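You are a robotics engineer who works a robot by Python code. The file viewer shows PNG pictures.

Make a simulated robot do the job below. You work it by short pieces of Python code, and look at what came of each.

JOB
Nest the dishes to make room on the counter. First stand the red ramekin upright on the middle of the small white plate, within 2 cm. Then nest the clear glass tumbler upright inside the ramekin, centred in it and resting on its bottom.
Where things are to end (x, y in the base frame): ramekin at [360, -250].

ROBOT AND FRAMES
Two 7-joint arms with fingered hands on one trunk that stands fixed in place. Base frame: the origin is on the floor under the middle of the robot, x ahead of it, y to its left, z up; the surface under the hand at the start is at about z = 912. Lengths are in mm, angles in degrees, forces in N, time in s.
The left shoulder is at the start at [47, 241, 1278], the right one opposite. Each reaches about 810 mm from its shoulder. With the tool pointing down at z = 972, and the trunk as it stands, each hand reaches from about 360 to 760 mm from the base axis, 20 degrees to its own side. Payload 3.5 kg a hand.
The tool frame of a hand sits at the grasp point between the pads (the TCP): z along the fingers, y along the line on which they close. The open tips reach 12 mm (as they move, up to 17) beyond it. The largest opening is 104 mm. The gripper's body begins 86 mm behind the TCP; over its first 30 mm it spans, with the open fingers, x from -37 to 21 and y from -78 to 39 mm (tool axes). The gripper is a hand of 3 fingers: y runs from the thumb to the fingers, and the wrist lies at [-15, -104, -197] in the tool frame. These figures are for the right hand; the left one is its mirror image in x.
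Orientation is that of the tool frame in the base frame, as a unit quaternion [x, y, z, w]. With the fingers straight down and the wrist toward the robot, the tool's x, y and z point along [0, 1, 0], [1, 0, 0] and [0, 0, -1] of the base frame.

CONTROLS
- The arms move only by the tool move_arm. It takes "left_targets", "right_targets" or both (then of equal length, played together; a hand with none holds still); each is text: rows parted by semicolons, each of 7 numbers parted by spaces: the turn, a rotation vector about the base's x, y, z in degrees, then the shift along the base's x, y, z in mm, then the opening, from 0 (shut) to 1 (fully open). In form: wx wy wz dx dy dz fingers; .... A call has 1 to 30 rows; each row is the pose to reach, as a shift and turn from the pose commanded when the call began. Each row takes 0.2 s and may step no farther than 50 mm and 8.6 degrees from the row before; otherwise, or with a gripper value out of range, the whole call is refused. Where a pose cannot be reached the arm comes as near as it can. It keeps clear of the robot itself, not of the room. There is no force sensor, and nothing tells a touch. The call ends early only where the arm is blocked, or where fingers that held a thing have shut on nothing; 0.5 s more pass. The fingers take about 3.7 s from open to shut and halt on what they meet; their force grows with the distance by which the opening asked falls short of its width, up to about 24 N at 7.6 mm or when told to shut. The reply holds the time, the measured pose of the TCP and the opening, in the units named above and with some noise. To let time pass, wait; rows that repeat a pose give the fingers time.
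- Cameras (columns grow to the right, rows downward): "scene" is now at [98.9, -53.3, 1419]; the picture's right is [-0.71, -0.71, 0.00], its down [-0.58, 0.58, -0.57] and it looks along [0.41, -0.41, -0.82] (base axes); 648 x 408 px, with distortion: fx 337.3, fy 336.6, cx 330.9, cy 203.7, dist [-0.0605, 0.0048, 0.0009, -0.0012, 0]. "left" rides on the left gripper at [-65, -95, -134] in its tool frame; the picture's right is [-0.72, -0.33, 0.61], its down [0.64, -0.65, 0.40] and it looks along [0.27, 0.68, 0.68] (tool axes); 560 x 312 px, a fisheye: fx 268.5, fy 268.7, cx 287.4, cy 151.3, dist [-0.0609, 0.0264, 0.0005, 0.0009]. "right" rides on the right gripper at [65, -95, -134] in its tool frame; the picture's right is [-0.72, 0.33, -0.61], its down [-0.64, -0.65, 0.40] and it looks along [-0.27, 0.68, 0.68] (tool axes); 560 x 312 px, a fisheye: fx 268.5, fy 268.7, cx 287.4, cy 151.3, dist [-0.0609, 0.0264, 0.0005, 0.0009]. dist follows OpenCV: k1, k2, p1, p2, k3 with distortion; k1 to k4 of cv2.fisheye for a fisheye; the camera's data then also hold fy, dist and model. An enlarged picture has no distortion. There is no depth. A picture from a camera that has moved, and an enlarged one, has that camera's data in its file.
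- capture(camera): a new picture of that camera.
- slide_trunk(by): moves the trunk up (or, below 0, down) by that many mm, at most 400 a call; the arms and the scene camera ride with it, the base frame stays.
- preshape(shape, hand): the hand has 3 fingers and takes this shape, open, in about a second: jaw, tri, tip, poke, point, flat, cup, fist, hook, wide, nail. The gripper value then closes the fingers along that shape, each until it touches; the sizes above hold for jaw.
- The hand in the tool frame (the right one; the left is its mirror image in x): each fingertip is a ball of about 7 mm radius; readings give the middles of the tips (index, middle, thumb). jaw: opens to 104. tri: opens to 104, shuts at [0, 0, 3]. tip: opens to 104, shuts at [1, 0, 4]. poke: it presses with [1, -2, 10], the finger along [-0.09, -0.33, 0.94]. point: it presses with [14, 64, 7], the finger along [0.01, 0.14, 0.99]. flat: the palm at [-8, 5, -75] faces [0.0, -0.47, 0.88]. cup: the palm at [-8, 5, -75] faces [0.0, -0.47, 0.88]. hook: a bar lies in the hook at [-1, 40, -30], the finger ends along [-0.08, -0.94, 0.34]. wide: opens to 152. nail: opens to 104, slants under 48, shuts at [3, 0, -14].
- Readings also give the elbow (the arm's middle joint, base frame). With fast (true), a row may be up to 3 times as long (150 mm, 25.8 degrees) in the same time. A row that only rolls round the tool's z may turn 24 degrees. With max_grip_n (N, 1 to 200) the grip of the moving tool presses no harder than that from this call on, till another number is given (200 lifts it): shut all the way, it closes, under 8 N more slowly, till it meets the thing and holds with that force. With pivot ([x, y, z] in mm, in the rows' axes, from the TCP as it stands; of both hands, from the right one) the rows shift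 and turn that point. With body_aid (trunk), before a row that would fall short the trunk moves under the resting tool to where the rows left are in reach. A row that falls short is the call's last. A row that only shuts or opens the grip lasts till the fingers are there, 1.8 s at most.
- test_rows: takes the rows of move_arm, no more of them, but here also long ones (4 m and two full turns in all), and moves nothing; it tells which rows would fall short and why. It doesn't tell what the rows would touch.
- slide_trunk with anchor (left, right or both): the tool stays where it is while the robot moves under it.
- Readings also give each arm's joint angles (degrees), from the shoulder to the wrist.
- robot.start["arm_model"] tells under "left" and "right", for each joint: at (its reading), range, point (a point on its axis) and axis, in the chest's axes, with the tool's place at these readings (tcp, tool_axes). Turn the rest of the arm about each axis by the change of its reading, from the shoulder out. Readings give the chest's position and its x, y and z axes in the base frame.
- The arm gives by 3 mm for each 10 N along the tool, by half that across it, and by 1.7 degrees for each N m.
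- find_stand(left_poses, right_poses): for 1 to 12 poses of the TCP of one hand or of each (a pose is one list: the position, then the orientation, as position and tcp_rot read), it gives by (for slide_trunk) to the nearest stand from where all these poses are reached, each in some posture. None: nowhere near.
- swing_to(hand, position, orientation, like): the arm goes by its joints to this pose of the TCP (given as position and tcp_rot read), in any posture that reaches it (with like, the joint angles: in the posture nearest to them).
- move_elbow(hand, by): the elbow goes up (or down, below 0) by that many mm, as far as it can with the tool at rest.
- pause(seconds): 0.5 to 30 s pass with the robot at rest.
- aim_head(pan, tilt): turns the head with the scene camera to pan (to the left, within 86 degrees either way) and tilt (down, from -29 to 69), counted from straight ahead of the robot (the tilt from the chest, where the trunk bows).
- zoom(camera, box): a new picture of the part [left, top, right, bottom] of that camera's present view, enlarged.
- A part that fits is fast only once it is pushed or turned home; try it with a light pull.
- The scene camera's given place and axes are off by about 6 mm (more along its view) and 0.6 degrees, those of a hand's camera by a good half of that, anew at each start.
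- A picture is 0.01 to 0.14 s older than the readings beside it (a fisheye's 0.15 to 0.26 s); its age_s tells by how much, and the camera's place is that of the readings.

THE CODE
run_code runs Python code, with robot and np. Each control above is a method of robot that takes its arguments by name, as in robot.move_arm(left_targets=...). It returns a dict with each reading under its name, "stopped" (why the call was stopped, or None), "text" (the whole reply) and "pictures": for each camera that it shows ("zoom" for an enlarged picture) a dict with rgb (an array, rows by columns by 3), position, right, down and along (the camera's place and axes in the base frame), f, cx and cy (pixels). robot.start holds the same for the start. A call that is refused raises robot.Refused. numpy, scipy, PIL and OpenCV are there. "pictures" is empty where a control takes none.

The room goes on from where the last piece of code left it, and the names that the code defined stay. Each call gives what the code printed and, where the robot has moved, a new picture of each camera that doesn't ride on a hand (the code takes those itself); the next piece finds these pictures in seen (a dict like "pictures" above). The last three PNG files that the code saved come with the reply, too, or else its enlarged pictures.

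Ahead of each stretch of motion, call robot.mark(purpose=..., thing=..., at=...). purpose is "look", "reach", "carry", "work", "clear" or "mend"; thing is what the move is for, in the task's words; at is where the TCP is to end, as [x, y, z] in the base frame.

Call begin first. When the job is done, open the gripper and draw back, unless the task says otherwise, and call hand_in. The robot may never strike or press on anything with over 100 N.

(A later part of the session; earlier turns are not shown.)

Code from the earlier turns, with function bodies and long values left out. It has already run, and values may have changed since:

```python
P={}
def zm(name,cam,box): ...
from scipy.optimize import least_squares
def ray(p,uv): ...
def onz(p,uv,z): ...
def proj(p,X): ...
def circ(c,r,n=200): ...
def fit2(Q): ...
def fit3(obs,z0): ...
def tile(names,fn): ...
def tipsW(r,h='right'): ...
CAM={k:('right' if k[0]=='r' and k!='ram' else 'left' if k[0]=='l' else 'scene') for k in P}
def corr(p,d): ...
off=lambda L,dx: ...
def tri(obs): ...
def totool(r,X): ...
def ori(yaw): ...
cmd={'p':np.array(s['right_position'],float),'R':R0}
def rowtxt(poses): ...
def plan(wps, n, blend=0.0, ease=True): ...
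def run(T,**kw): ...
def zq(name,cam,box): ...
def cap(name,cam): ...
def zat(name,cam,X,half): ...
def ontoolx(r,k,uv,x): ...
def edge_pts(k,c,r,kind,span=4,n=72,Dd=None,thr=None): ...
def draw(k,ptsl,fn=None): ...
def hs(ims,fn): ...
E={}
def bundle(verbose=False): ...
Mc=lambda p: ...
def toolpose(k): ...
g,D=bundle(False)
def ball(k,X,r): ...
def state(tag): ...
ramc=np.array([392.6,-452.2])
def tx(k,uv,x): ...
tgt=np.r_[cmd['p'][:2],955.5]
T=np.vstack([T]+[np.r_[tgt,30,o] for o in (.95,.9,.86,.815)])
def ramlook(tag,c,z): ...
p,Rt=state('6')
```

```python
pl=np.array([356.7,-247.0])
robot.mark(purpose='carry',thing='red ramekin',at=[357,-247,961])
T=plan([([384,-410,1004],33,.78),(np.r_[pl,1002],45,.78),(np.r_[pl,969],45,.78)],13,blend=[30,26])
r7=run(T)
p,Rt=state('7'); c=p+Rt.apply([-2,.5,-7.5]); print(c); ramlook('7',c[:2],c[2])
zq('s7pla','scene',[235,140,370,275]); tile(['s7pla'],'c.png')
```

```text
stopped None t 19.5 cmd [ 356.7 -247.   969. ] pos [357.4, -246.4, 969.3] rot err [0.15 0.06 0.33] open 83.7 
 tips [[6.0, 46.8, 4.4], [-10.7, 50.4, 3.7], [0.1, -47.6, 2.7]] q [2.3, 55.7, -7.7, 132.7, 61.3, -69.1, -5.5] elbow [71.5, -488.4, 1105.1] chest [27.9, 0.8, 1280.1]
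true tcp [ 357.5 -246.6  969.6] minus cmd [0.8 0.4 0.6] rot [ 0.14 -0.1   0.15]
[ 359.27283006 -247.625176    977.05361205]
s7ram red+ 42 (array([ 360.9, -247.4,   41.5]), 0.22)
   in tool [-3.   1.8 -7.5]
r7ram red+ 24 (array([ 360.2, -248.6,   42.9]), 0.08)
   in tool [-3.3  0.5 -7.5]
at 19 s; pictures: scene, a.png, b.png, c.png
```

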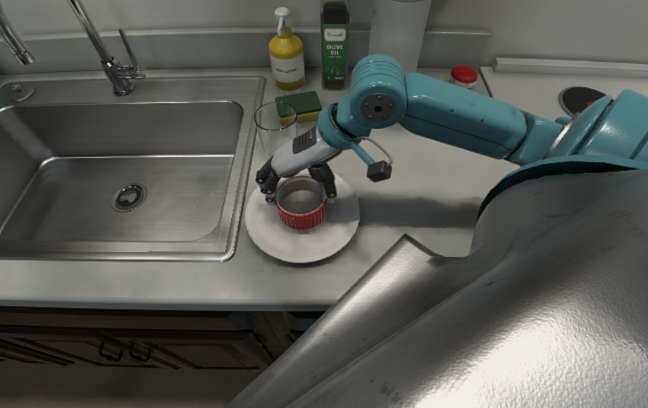

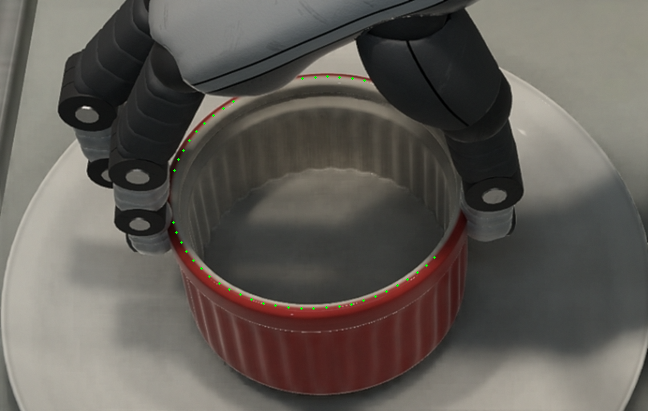

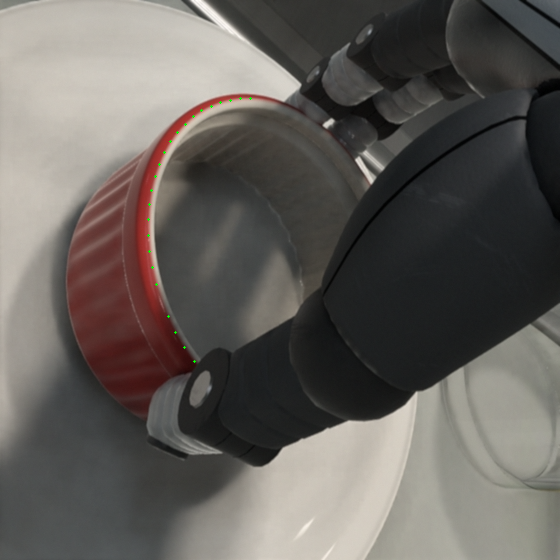

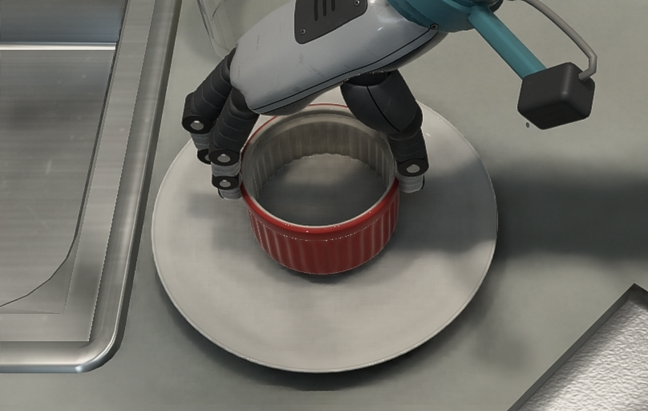

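```python
r8=run(plan([(np.r_[pl+[-.7,0],960],45,.78)],4))
p,Rt=state('8'); c=p+Rt.apply([-2,.5,-7.5]); print(c); ramlook('8',c[:2],c[2])
def fitz(keys,r,z0):
    def f(v): return np.concatenate([np.hypot(*(onz(corr(P[k],D[CAM[k]]),E[k],v[2])[:,:2]-v[:2]).T)-r for k in keys])
    Q=onz(corr(P[keys[0]],D[CAM[keys[0]]]),E[keys[0]],z0); v,_=fit2(Q)
    o=least_squares(f,[v[0],v[1],z0]); return o.x,float(np.sqrt((o.fun**2).mean()))
for t in '345678':
    v,e=fitz(['s%sram'%t,'r%sram'%t],g['rri'],965); pp,RR=toolpose('h'+t); print(t,v.round(1),round(e,2),RR.inv().apply(v-pp).round(1))
```

```text
stopped None t 20.5 cmd [ 356. -247.  960.] pos [355.5, -246.5, 961.0] rot err [0.15 0.06 0.33] open 83.8 
 tips [[6.0, 46.8, 4.4], [-11.0, 48.6, 3.8], [0.1, -47.6, 2.7]] q [1.2, 55.3, -8.0, 132.2, 60.4, -67.9, -6.2] elbow [65.4, -488.5, 1102.3] chest [27.7, 0.9, 1280.2]
true tcp [ 355.7 -246.2  962.1] minus cmd [-0.3  0.8  2.1] rot [ 0.21 -0.08  0.18]
[ 357.41914715 -247.32479804  969.63782557]
s8ram red+ 42 (array([ 359.6, -247.7,   42.3]), 0.14)
   in tool [-3.8  1.8 -7.5]
r8ram red+ 26 (array([ 356.8, -247.6,   41.8]), 0.06)
   in tool [-1.8 -0.1 -7.5]
3 [ 391.8 -451.3  962.9] 0.86 [-2.8  0.8 27.2]
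4 [ 393.8 -451.1  962.4] 0.61 [-2.7  1.2 -7.7]
5 [ 393.6 -451.5  962.3] 0.64 [-2.8  0.9 -7.6]
6 [ 393.2 -452.3  997.8] 0.38 [-3.   1.7 -6.5]
7 [ 360.4 -248.1  977. ] 0.7 [-3.1  1.  -7.5]
8 [ 358.7 -247.6  969.7] 0.82 [-3.1  1.2 -7.6]
at 20 s; pictures: scene, a.png, b.png
```

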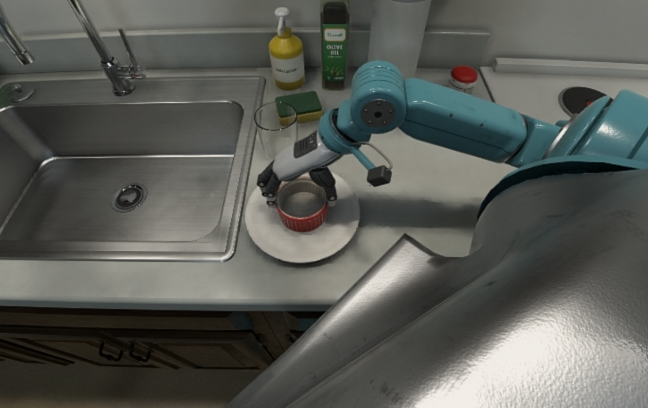

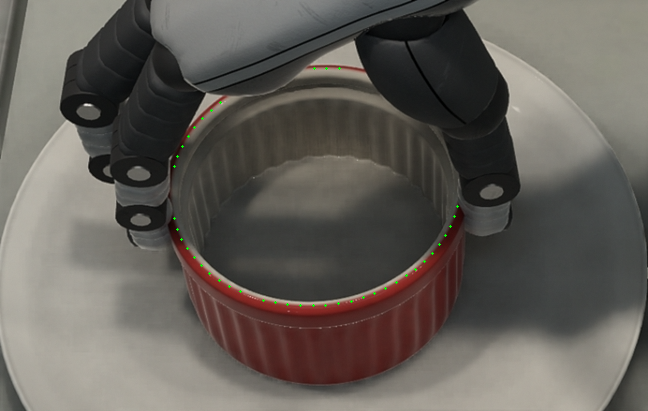

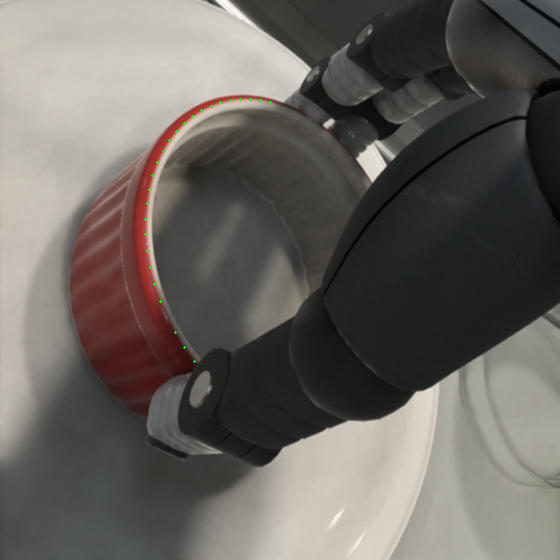

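```python
p0=cmd['p'].copy()
tumc=np.array([g['tx'],g['ty']])
hov=np.r_[tumc,1034]+ori(45).apply([3,0,0])-np.array([0,.8,0])
robot.mark(purpose='clear',thing='red ramekin',at=[356,-247,990])
T=np.array([np.r_[p0+[0,0,dz],45,o] for dz,o in [(0,.84),(0.5,.9),(1,.95),(3,1),(9,1),(19,1),(30,1)]])
r9=run(T)
robot.mark(purpose='reach',thing='clear glass tumbler',at=[float(hov[0].round()),float(hov[1].round()),999.0])
T=plan([(np.r_[p0[:2],1052],45,1),(hov+[0,0,16],45,1),(hov,45,1)],9,blend=[58,15])
print(T.round(1))
r10=run(T)
p,Rt=state('10')
def tumlook(tag,c,z,hs_=42,hr=110):
    zat('s%stum'%tag,'scene',np.r_[c,z-30],hs_); zat('r%stum'%tag,'right',np.r_[c,z-25],hr)
    for k in ['s%stum'%tag,'r%stum'%tag]:
        try:
            E[k]=edge_pts(k,np.r_[c,z],g['tr'],'dark',5)
            v,_=fit2(onz(corr(P[k],D[CAM[k]]),E[k],z)); print('   in tool',Rt.inv().apply(np.r_[v[:2],z]-p).round(1))
        except Exception as e: print(k,e); E[k]=[]
    draw('s%stum'%tag,[E['s%stum'%tag]],'a.png'); draw('r%stum'%tag,[E['r%stum'%tag]],'b.png')
tumlook('10',tumc,g['tz'])
zat('s10ram','scene',[358.7,-247.6,950],36); E['s10ram']=edge_pts('s10ram',[358.7,-247.6,969.8],g['rri'],'red+',6); draw('s10ram',[E['s10ram']],'c.png');
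```

```text
stopped None t 23.1 cmd [ 356. -247.  990.] pos [353.7, -245.5, 989.2] rot err [0.26 0.02 0.18] open 98.1 
 tips [[5.7, 58.5, 3.3], [-11.4, 58.3, 3.4], [-0.4, -60.1, 1.1]] q [4.1, 57.2, -6.4, 134.9, 63.6, -71.2, -3.1] elbow [74.5, -492.6, 1113.2] chest [27.7, 0.8, 1280.1]
[[ 3.5610e+02 -2.4700e+02  9.9740e+02  4.5000e+01  1.0000e+00]
 [ 3.5860e+02 -2.4830e+02  1.0171e+03  4.5000e+01  1.0000e+00]
 [ 3.7260e+02 -2.5510e+02  1.0407e+03  4.5000e+01  1.0000e+00]
 [ 4.0140e+02 -2.6910e+02  1.0511e+03  4.5000e+01  1.0000e+00]
 [ 4.3370e+02 -2.8490e+02  1.0510e+03  4.5000e+01  1.0000e+00]
 [ 4.6440e+02 -2.9990e+02  1.0505e+03  4.5000e+01  1.0000e+00]
 [ 4.9020e+02 -3.1250e+02  1.0502e+03  4.5000e+01  1.0000e+00]
 [ 5.0470e+02 -3.1950e+02  1.0413e+03  4.5000e+01  1.0000e+00]
 [ 5.0540e+02 -3.1990e+02  1.0340e+03  4.5000e+01  1.0000e+00]]
stopped None t 25.4 cmd [ 505.4 -319.9 1034. ] pos [504.1, -320.6, 1034.1] rot err [ 0.11 -0.04  0.23] open 98.1 
 tips [[5.7, 58.5, 3.3], [-11.4, 58.3, 3.4], [-0.4, -60.1, 1.1]] q [39.8, 49.9, -18.5, 96.6, 74.2, -80.5, -24.5] elbow [187.1, -467.4, 1129.5] chest [27.7, 0.8, 1280.1]
true tcp [ 505.  -320.2 1033. ] minus cmd [-0.4 -0.3 -1. ] rot [ 0.18 -0.07  0.27]
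s10tum dark 68 (array([ 507.8, -321.5,   38.7]), 0.32)
   in tool [-3.   0.9 25.5]
r10tum dark 47 (array([ 506.3, -322.4,   38.1]), 0.29)
   in tool [-2.5 -0.8 25.5]
s10ram red+ 72 (array([ 359.4, -247.8,   42.4]), 0.17)
at 25 s; pictures: scene, a.png, b.png, c.png
```

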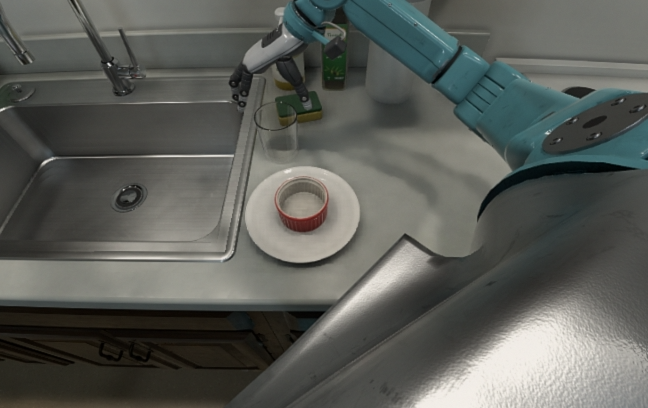

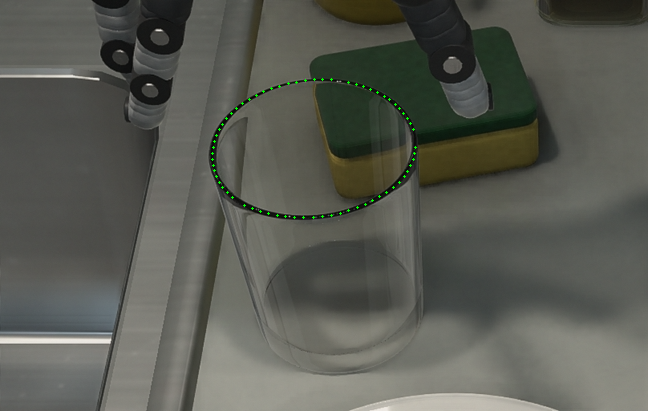

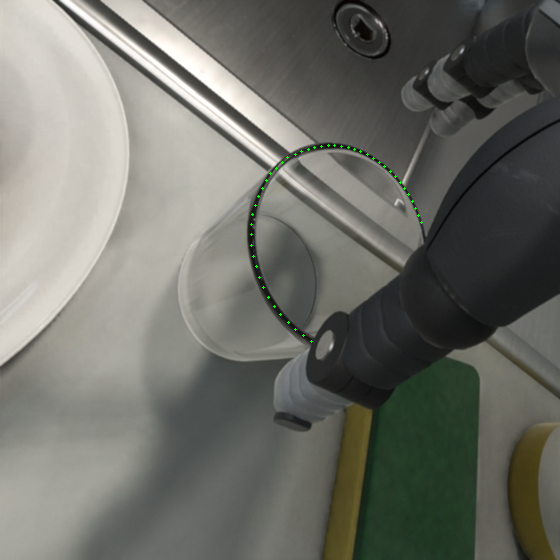

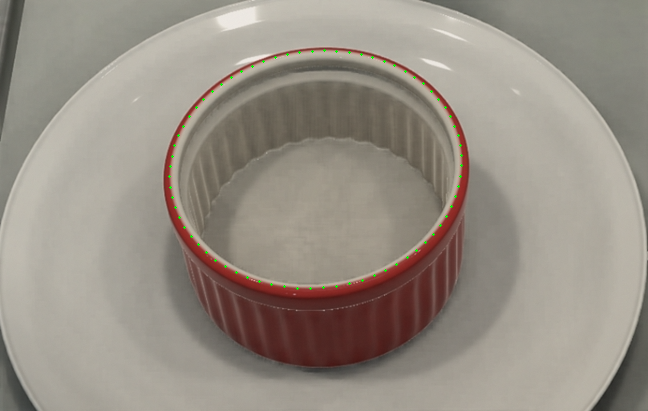

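```python
tgt=np.r_[cmd['p'][:2],999]
robot.mark(purpose='reach',thing='clear glass tumbler',at=[float(x) for x in tgt.round()])
T=plan([(tgt,45,1)],5); T[:,4]=[1,1,.96,.92,.88]
T=np.vstack([T]+[np.r_[tgt,45,o] for o in (.83,.78,.73,.685)])
r11=run(T)
p,Rt=state('11'); tumlook('11',tumc,g['tz'])
```

```text
stopped None t 28.2 cmd [ 505.4 -319.9  999. ] pos [503.4, -319.0, 997.6] rot err [ 0.17 -0.19  0.23] open 78.1 
 tips [[6.3, 42.9, 4.5], [-11.0, 44.6, 3.5], [0.5, -43.0, 4.8]] q [36.0, 48.7, -19.2, 94.8, 72.5, -76.2, -27.1] elbow [180.6, -461.5, 1117.5] chest [27.8, 0.8, 1280.1]
true tcp [ 505.4 -317.4  997.4] minus cmd [-0.1  2.5 -1.6] rot [ 0.31 -0.    0.2 ]
s11tum dark 53 (array([ 508.8, -320.5,   38.8]), 0.29)
   in tool [ -4.6   0.2 -10.1]
r11tum dark 31 (array([ 507.4, -320.1,   38.6]), 0.34)
   in tool [ -3.3  -0.5 -10.1]
at 28 s; pictures: scene, a.png, b.png
```

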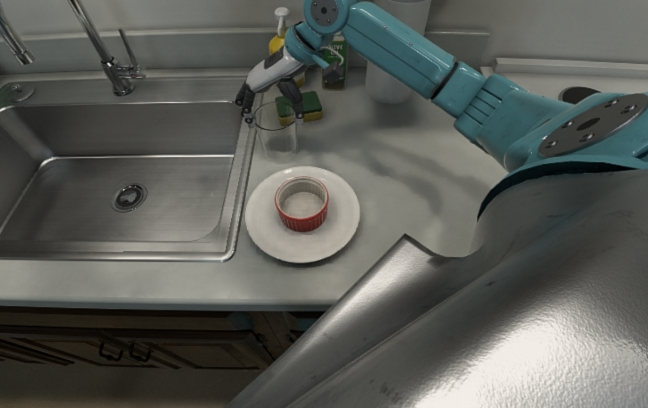

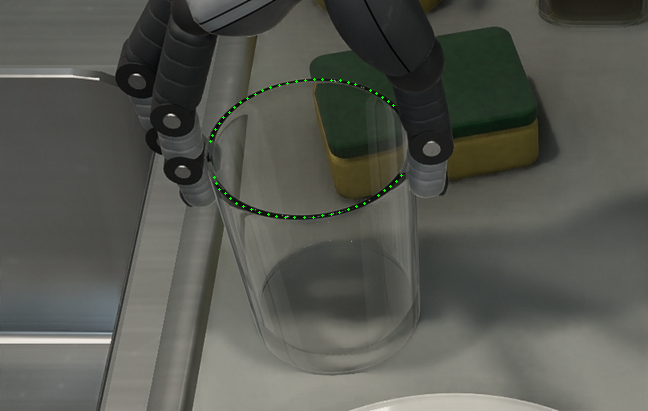

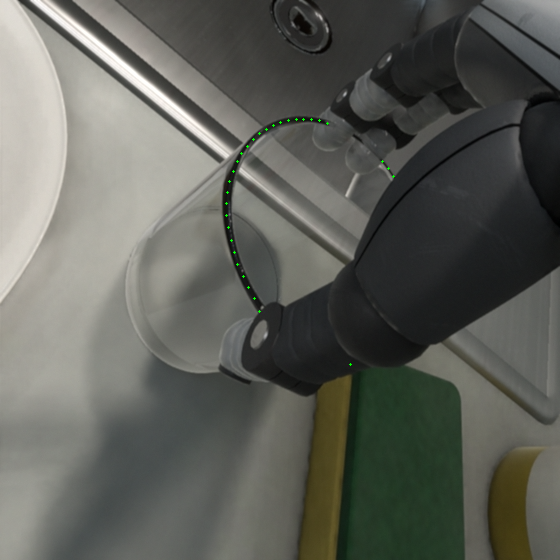

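```python
O=.685
dst=np.array([355.4,-245.5])
robot.mark(purpose='carry',thing='clear glass tumbler',at=[355,-245,1013])
T=plan([(np.r_[tgt[:2],1082],45,O),(np.r_[dst,1080],45,O),(np.r_[dst,1062],45,O)],15,blend=[50,17])
r12=run(T)
p,Rt=state('12'); c=p+Rt.apply([-4,0,-10.1]); tumlook('12',c[:2],c[2],48,110)
zat('s12b','scene',[359,-247,975],32); zat('r12b','right',[359,-247,968],66)
hs([P['s12b']['rgb'],P['r12b']['rgb']],'c.png')
```

```text
stopped None t 31.4 cmd [ 355.4 -245.5 1062. ] pos [355.9, -245.6, 1062.7] rot err [ 0.11 -0.04  0.23] open 76.5 
 tips [[6.3, 42.8, 3.9], [-11.0, 44.6, 3.5], [0.5, -43.0, 4.8]] q [16.8, 60.8, -4.3, 138.1, 74.2, -80.0, 3.8] elbow [108.3, -503.0, 1141.6] chest [27.9, 0.7, 1279.8]
true tcp [ 355.4 -244.2 1062.1] minus cmd [0.  1.3 0.1] rot [0.19 0.02 0.2 ]
s12tum dark 53 (array([ 360. , -247.8,   38.2]), 0.22)
   in tool [ -5.7   0.7 -10.1]
r12tum dark 26 (array([ 357.4, -246.8,   38. ]), 0.14)
   in tool [ -3.2  -0.4 -10.1]
at 31 s; pictures: scene, a.png, b.png, c.png
```

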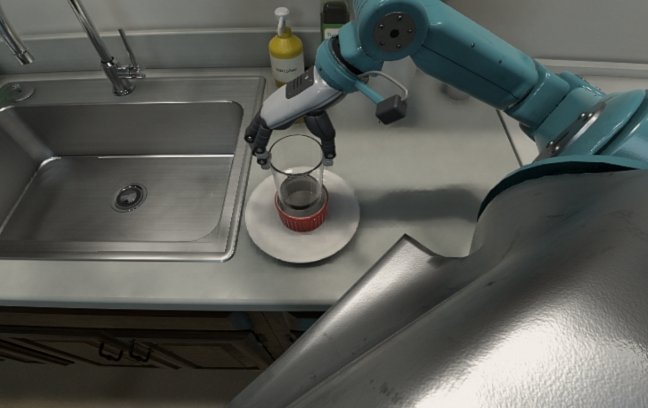

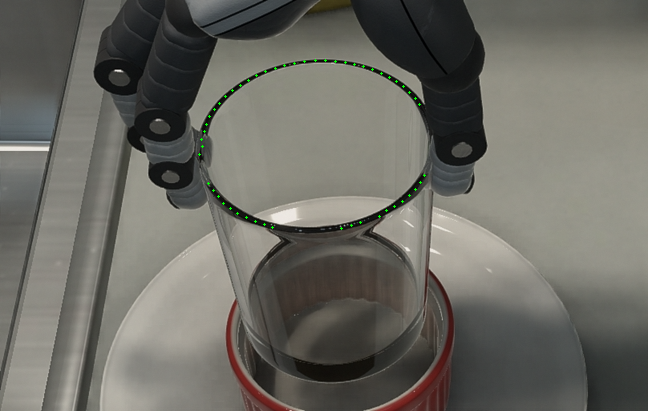

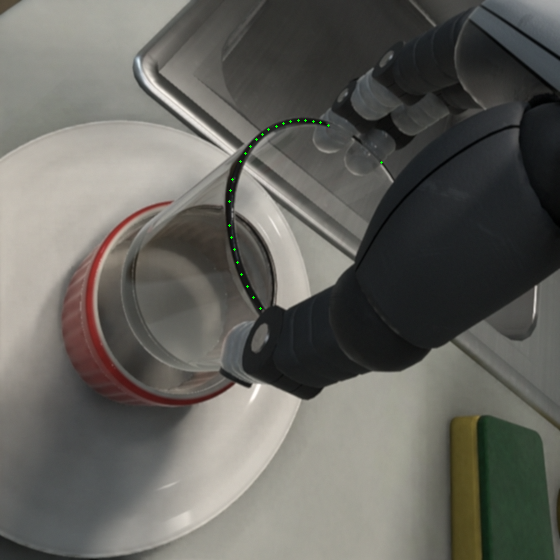

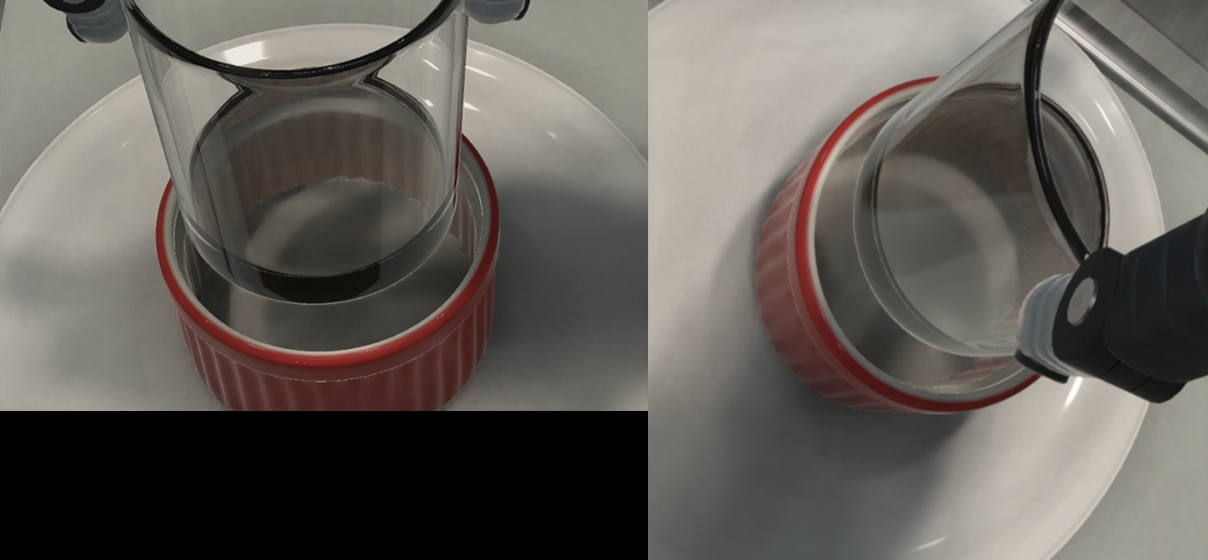

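```python
zb=g['zc3']+(p[2]-997.4)
print(zb)
for k,uv in [('s12b',[(185,222),(200,255),(235,283),(275,298),(320,304),(370,296),(415,272),(447,238),(458,205)]),('r12b',off([(868,152),(855,195),(855,240),(868,282),(895,320),(935,347),(975,357),(1010,355)],648))]:
    print(k,'tumbler base',fit2(onz(corr(P[k],D[CAM[k]]),uv,zb)))
    E[k]=edge_pts(k,[358.7,-247.6,969.8],g['rri'],'red+',6)
for k in ['s12tum','r12tum','s11tum','r11tum','s10tum','r10tum']:
    z={'12':1072.2,'11':g['tz'],'10':g['tz']}[k[1:3]]
    Q=onz(corr(P[k],D[CAM[k]]),E[k],z); o=least_squares(lambda v:np.hypot(*(Q[:,:2]-v).T)-g['tr'],Q[:,:2].mean(0)); print(k,o.x.round(1))
```

```text
981.2182122366388
s12b tumbler base (array([ 360.6, -247.9,   35.6]), 0.27)
s12b red+ 43 (array([ 359.5, -247.6,   42.3]), 0.09)
r12b tumbler base (array([ 358.2, -244.2,   35.4]), 0.13)
r12b red+ 38 (array([ 357. , -246.4,   41.9]), 0.05)
s12tum [ 359.9 -247.9]
r12tum [ 357.9 -247.3]
s11tum [ 508.8 -320.5]
r11tum [ 507.4 -320.1]
s10tum [ 507.8 -321.5]
r10tum [ 506.5 -322.9]
at 31 s; pictures: none, as the robot has not moved
```

```python
dst2=dst+[-.7,-.2]
robot.mark(purpose='carry',thing='clear glass tumbler',at=[355,-246,1012])
T=plan([(np.r_[dst2,1050],45,O),(np.r_[dst2,1012],45,O)],9,blend=5)
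r13=run(T)
p,Rt=state('13'); c=p+Rt.apply([-4,0,-10.1]); tumlook('13',c[:2],c[2],48,110)
zat('s13b','scene',[359,-247,960],32); zat('r13b','right',[359,-247,960],76)
hs([P['s13b']['rgb'],P['r13b']['rgb']],'c.png')
for k in ['s13b','r13b']: E[k]=edge_pts(k,[358.7,-247.6,969.8],g['rri'],'red+',6)
for t in ['11','12','13']:
    v,e=fitz(['s%stum'%t,'r%stum'%t],g['tr'],1020); pp,RR=toolpose('h'+t); print(t,v.round(1),round(e,2),RR.inv().apply(v-pp).round(1))
```

```text
stopped None t 33.5 cmd [ 354.7 -245.7 1012. ] pos [355.0, -245.3, 1011.5] rot err [ 0.11 -0.04  0.23] open 76.8 
 tips [[5.6, 43.2, 4.2], [-11.0, 44.6, 3.5], [0.5, -43.0, 4.4]] q [7.3, 58.2, -5.2, 136.4, 66.6, -74.2, -1.0] elbow [84.8, -494.2, 1118.2] chest [27.8, 0.7, 1280.0]
true tcp [ 356.  -245.1 1012.6] minus cmd [1.3 0.6 0.6] rot [ 0.25 -0.18  0.17]
s13tum dark 53 (array([ 358.5, -246.6,   38.4]), 0.17)
   in tool [ -2.8   0.8 -10.1]
r13tum dark 28 (array([ 358. , -248.3,   38.8]), 0.14)
   in tool [ -3.7  -0.8 -10.1]
s13b red+ 52 (array([ 359. , -247.2,   42. ]), 0.2)
r13b red+ 34 (array([ 358. , -247.4,   42. ]), 0.04)
11 [ 507.4 -320.2 1008.4] 0.54 [ -3.4  -0.5 -11. ]
12 [ 358.7 -247.4 1073. ] 0.77 [ -4.5   0.1 -10.9]
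13 [ 359.2 -247.4 1021.4] 0.31 [-3.9  0.7 -8.8]
at 33 s; pictures: scene, a.png, b.png, c.png
```

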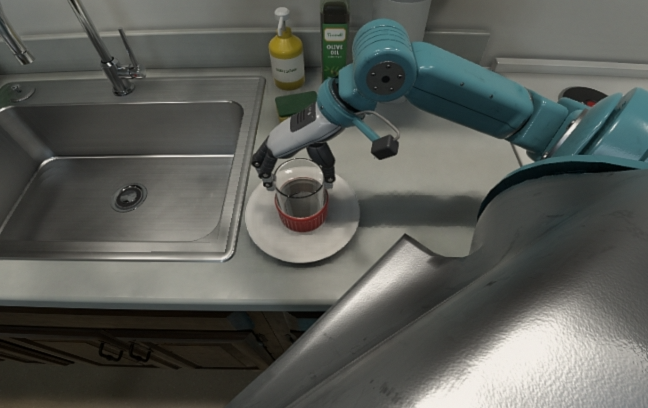

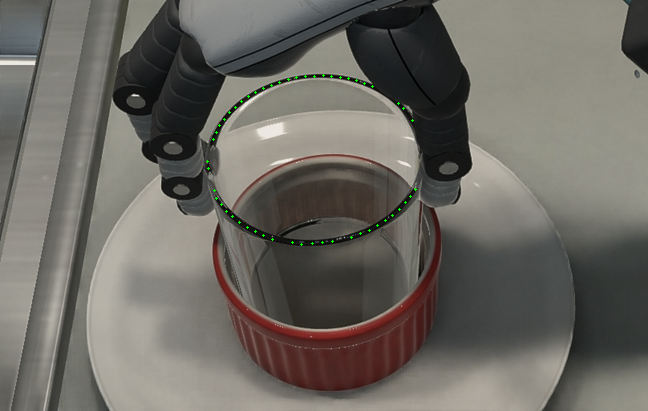

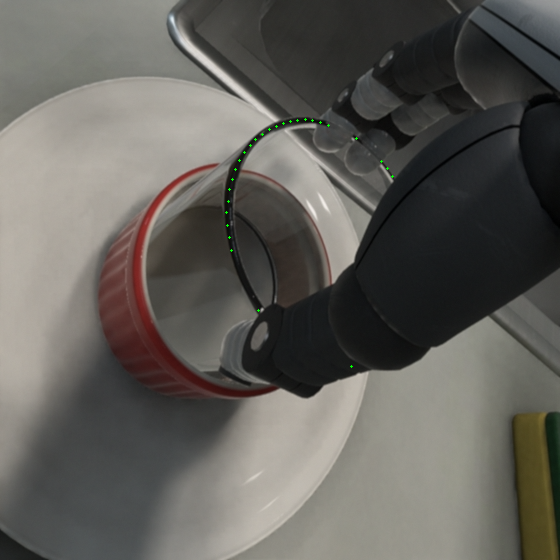

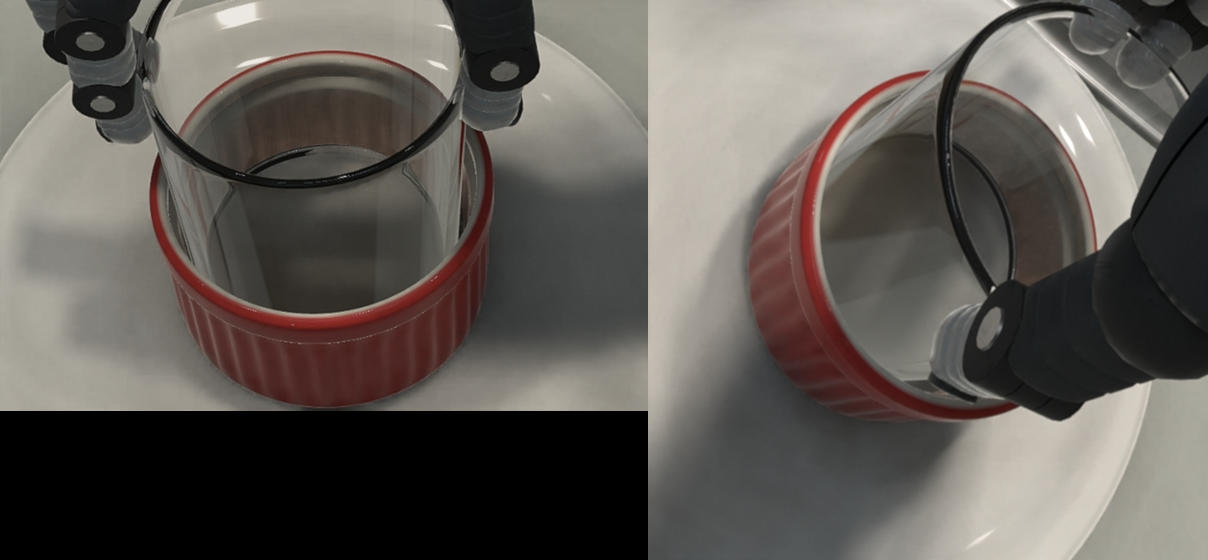

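```python
robot.mark(purpose='carry',thing='clear glass tumbler',at=[355,-246,1010])
r14=run(plan([(np.r_[dst2,1008.7],45,O)],2))
p,Rt=state('14'); c=p+Rt.apply([-4,0,-10.1]); tumlook('14',c[:2],c[2],48,110)
for t in ['13','14']:
    v,e=fitz(['s%stum'%t,'r%stum'%t],g['tr'],1020); pp,RR=toolpose('h'+t); print(t,v.round(1),round(e,2),RR.inv().apply(v-pp).round(1), fit2(onz(corr(P['s%stum'%t],D['scene']),E['s%stum'%t],1021)))
```

```text
stopped None t 34.2 cmd [ 354.7 -245.7 1008.7] pos [354.4, -245.9, 1011.4] rot err [ 0.12 -0.3   0.23] open 76.7 
 tips [[5.6, 43.2, 4.2], [-11.0, 44.6, 3.5], [0.5, -43.0, 4.4]] q [6.9, 58.2, -5.1, 136.5, 66.3, -74.0, -1.1] elbow [80.6, -494.2, 1118.8] chest [27.6, 1.1, 1280.1]
true tcp [ 354.7 -244.7 1010.2] minus cmd [0.  1.  1.5] rot [ 0.18 -0.19  0.12]
s14tum dark 49 (array([ 359.3, -247.1,   38.8]), 0.17)
   in tool [ -4.9   1.6 -10.1]
r14tum dark 32 (array([ 356.5, -247.1,   38.7]), 0.37)
   in tool [ -2.9  -0.4 -10.1]
13 [ 359.2 -247.4 1021.4] 0.31 [-3.9  0.7 -8.8] (array([ 359.6, -247.5,   38.6]), 0.17)
14 [ 357.7 -247.  1021. ] 1.1 [ -3.7   0.5 -10.8] (array([ 358.9, -246.8,   38.7]), 0.17)
at 34 s; pictures: scene, a.png, b.png
```

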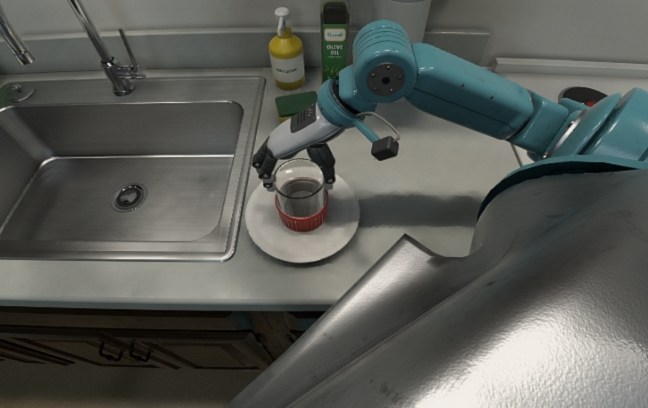

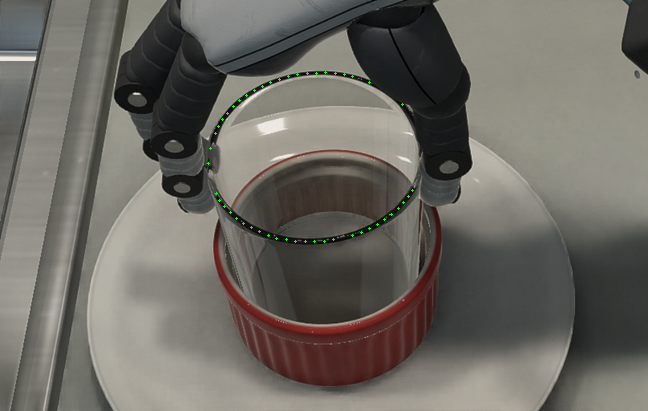

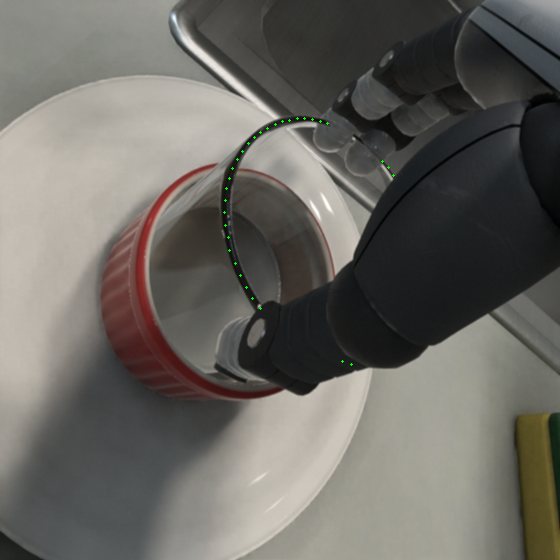

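```python
p0=cmd['p'].copy()
A=np.array([np.r_[p0+[0,0,dz],45,o] for dz,o in [(.5,.74),(1.2,.8),(2,.855),(2.5,.91),(3,.96)]])
sv=dict(cmd); cmd.update(p=p0+[0,0,3],o=1.0)
B=plan([(np.r_[p0[:2],1085],45,1),([375,-370,1130],40,1)],9,blend=40); cmd.update(sv)
T=np.vstack([A,B])
tr=robot.test_rows(right_targets=rowtxt([(t[:3],ori(t[3]),float(t[4])) for t in T]))['text']; print(tr)
if 'every row is in reach' in tr:
    robot.mark(purpose='clear',thing='clear glass tumbler',at=[375,-370,1130])
    r15=run(T)
    p,Rt=state('15')
    zat('s15tum','scene',[359,-247,975],45); zat('r15tum','right',[359,-247,975],60); zq('s15pla','scene',[235,140,370,275])
    for k in ['s15tum','r15tum']:
        try:
            a=edge_pts(k,[358.7,-247.6,969.8],g['rri'],'red+',6); b=edge_pts(k,[359,-247,1020.5],g['tr'],'dark',5)
        except Exception as e: print(k,e)
    tile(['s15tum'],'a.png'); tile(['r15tum'],'b.png')
    draw('s15pla',[proj(corr(P['s15pla'],D['scene']),circ([g['px'],g['py'],g['pz']],g['pr'],60))],'c.png')
```

```text
every row is in reach
right fingertips at the last pose, as now bent (base frame): [[404.0, -337.0, 1126.0], [416.0, -349.0, 1126.0], [341.0, -397.0, 1126.0]]
stopped None t 39.0 cmd [ 375. -370. 1130.] pos [374.4, -370.6, 1128.5] rot err [0.1  0.21 0.2 ] open 97.0 
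 tips [[5.3, 57.4, 2.2], [-11.8, 59.5, 4.4], [0.1, -58.9, 1.0]] q [9.4, 67.2, 22.0, 121.1, 91.3, -88.4, -12.2] elbow [83.8, -522.2, 1173.6] chest [27.5, -0.0, 1279.1]
true tcp [ 374.8 -369.6 1130. ] minus cmd [-0.2  0.4  0. ] rot [0.02 0.24 0.08]
s15tum red+ 38 (array([ 359.5, -247.6,   42.3]), 0.08)
s15tum dark 72 (array([ 359.5, -246.8,   38.7]), 0.34)
r15tum red+ 44 (array([ 357.6, -248.6,   41.8]), 0.46)
r15tum dark 67 (array([ 357.7, -245.6,   38.8]), 0.48)
at 40 s; pictures: scene, a.png, b.png, c.png
```

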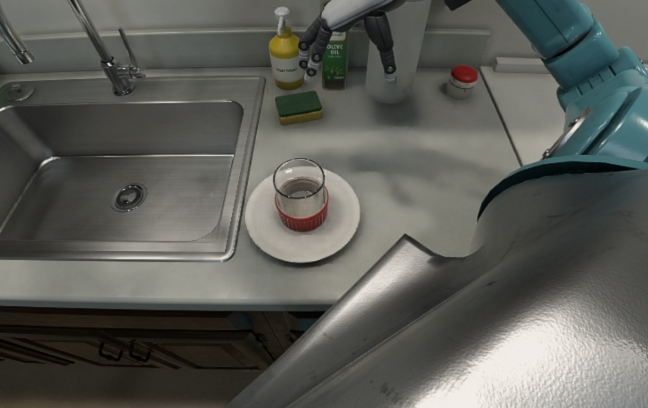

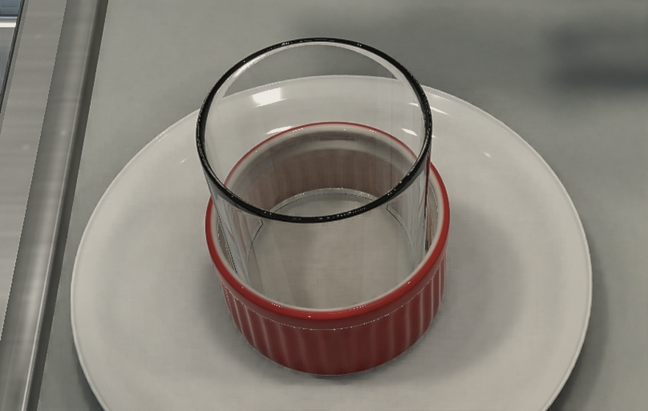

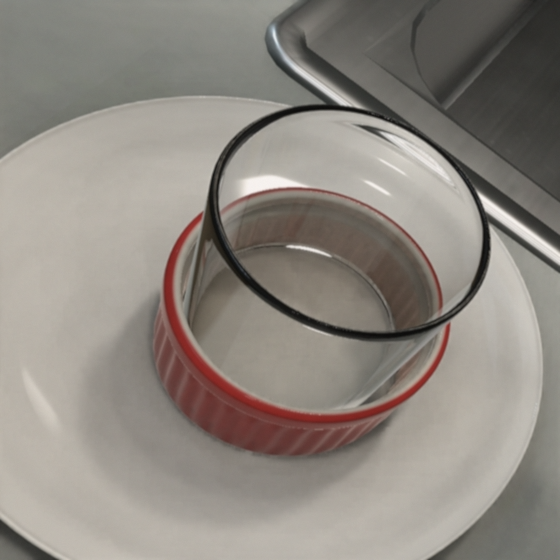

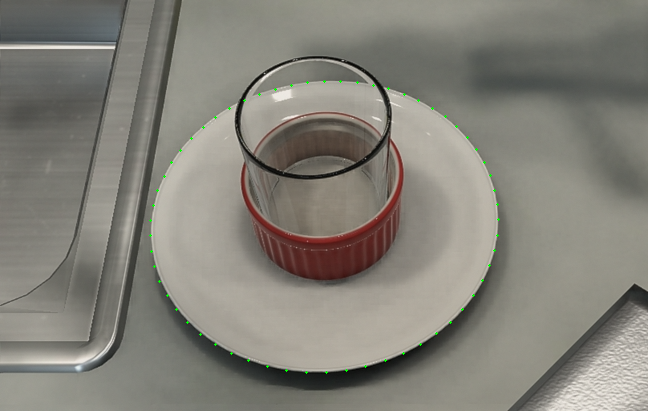

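Request:
hand_in()

```text
Handed in.
```

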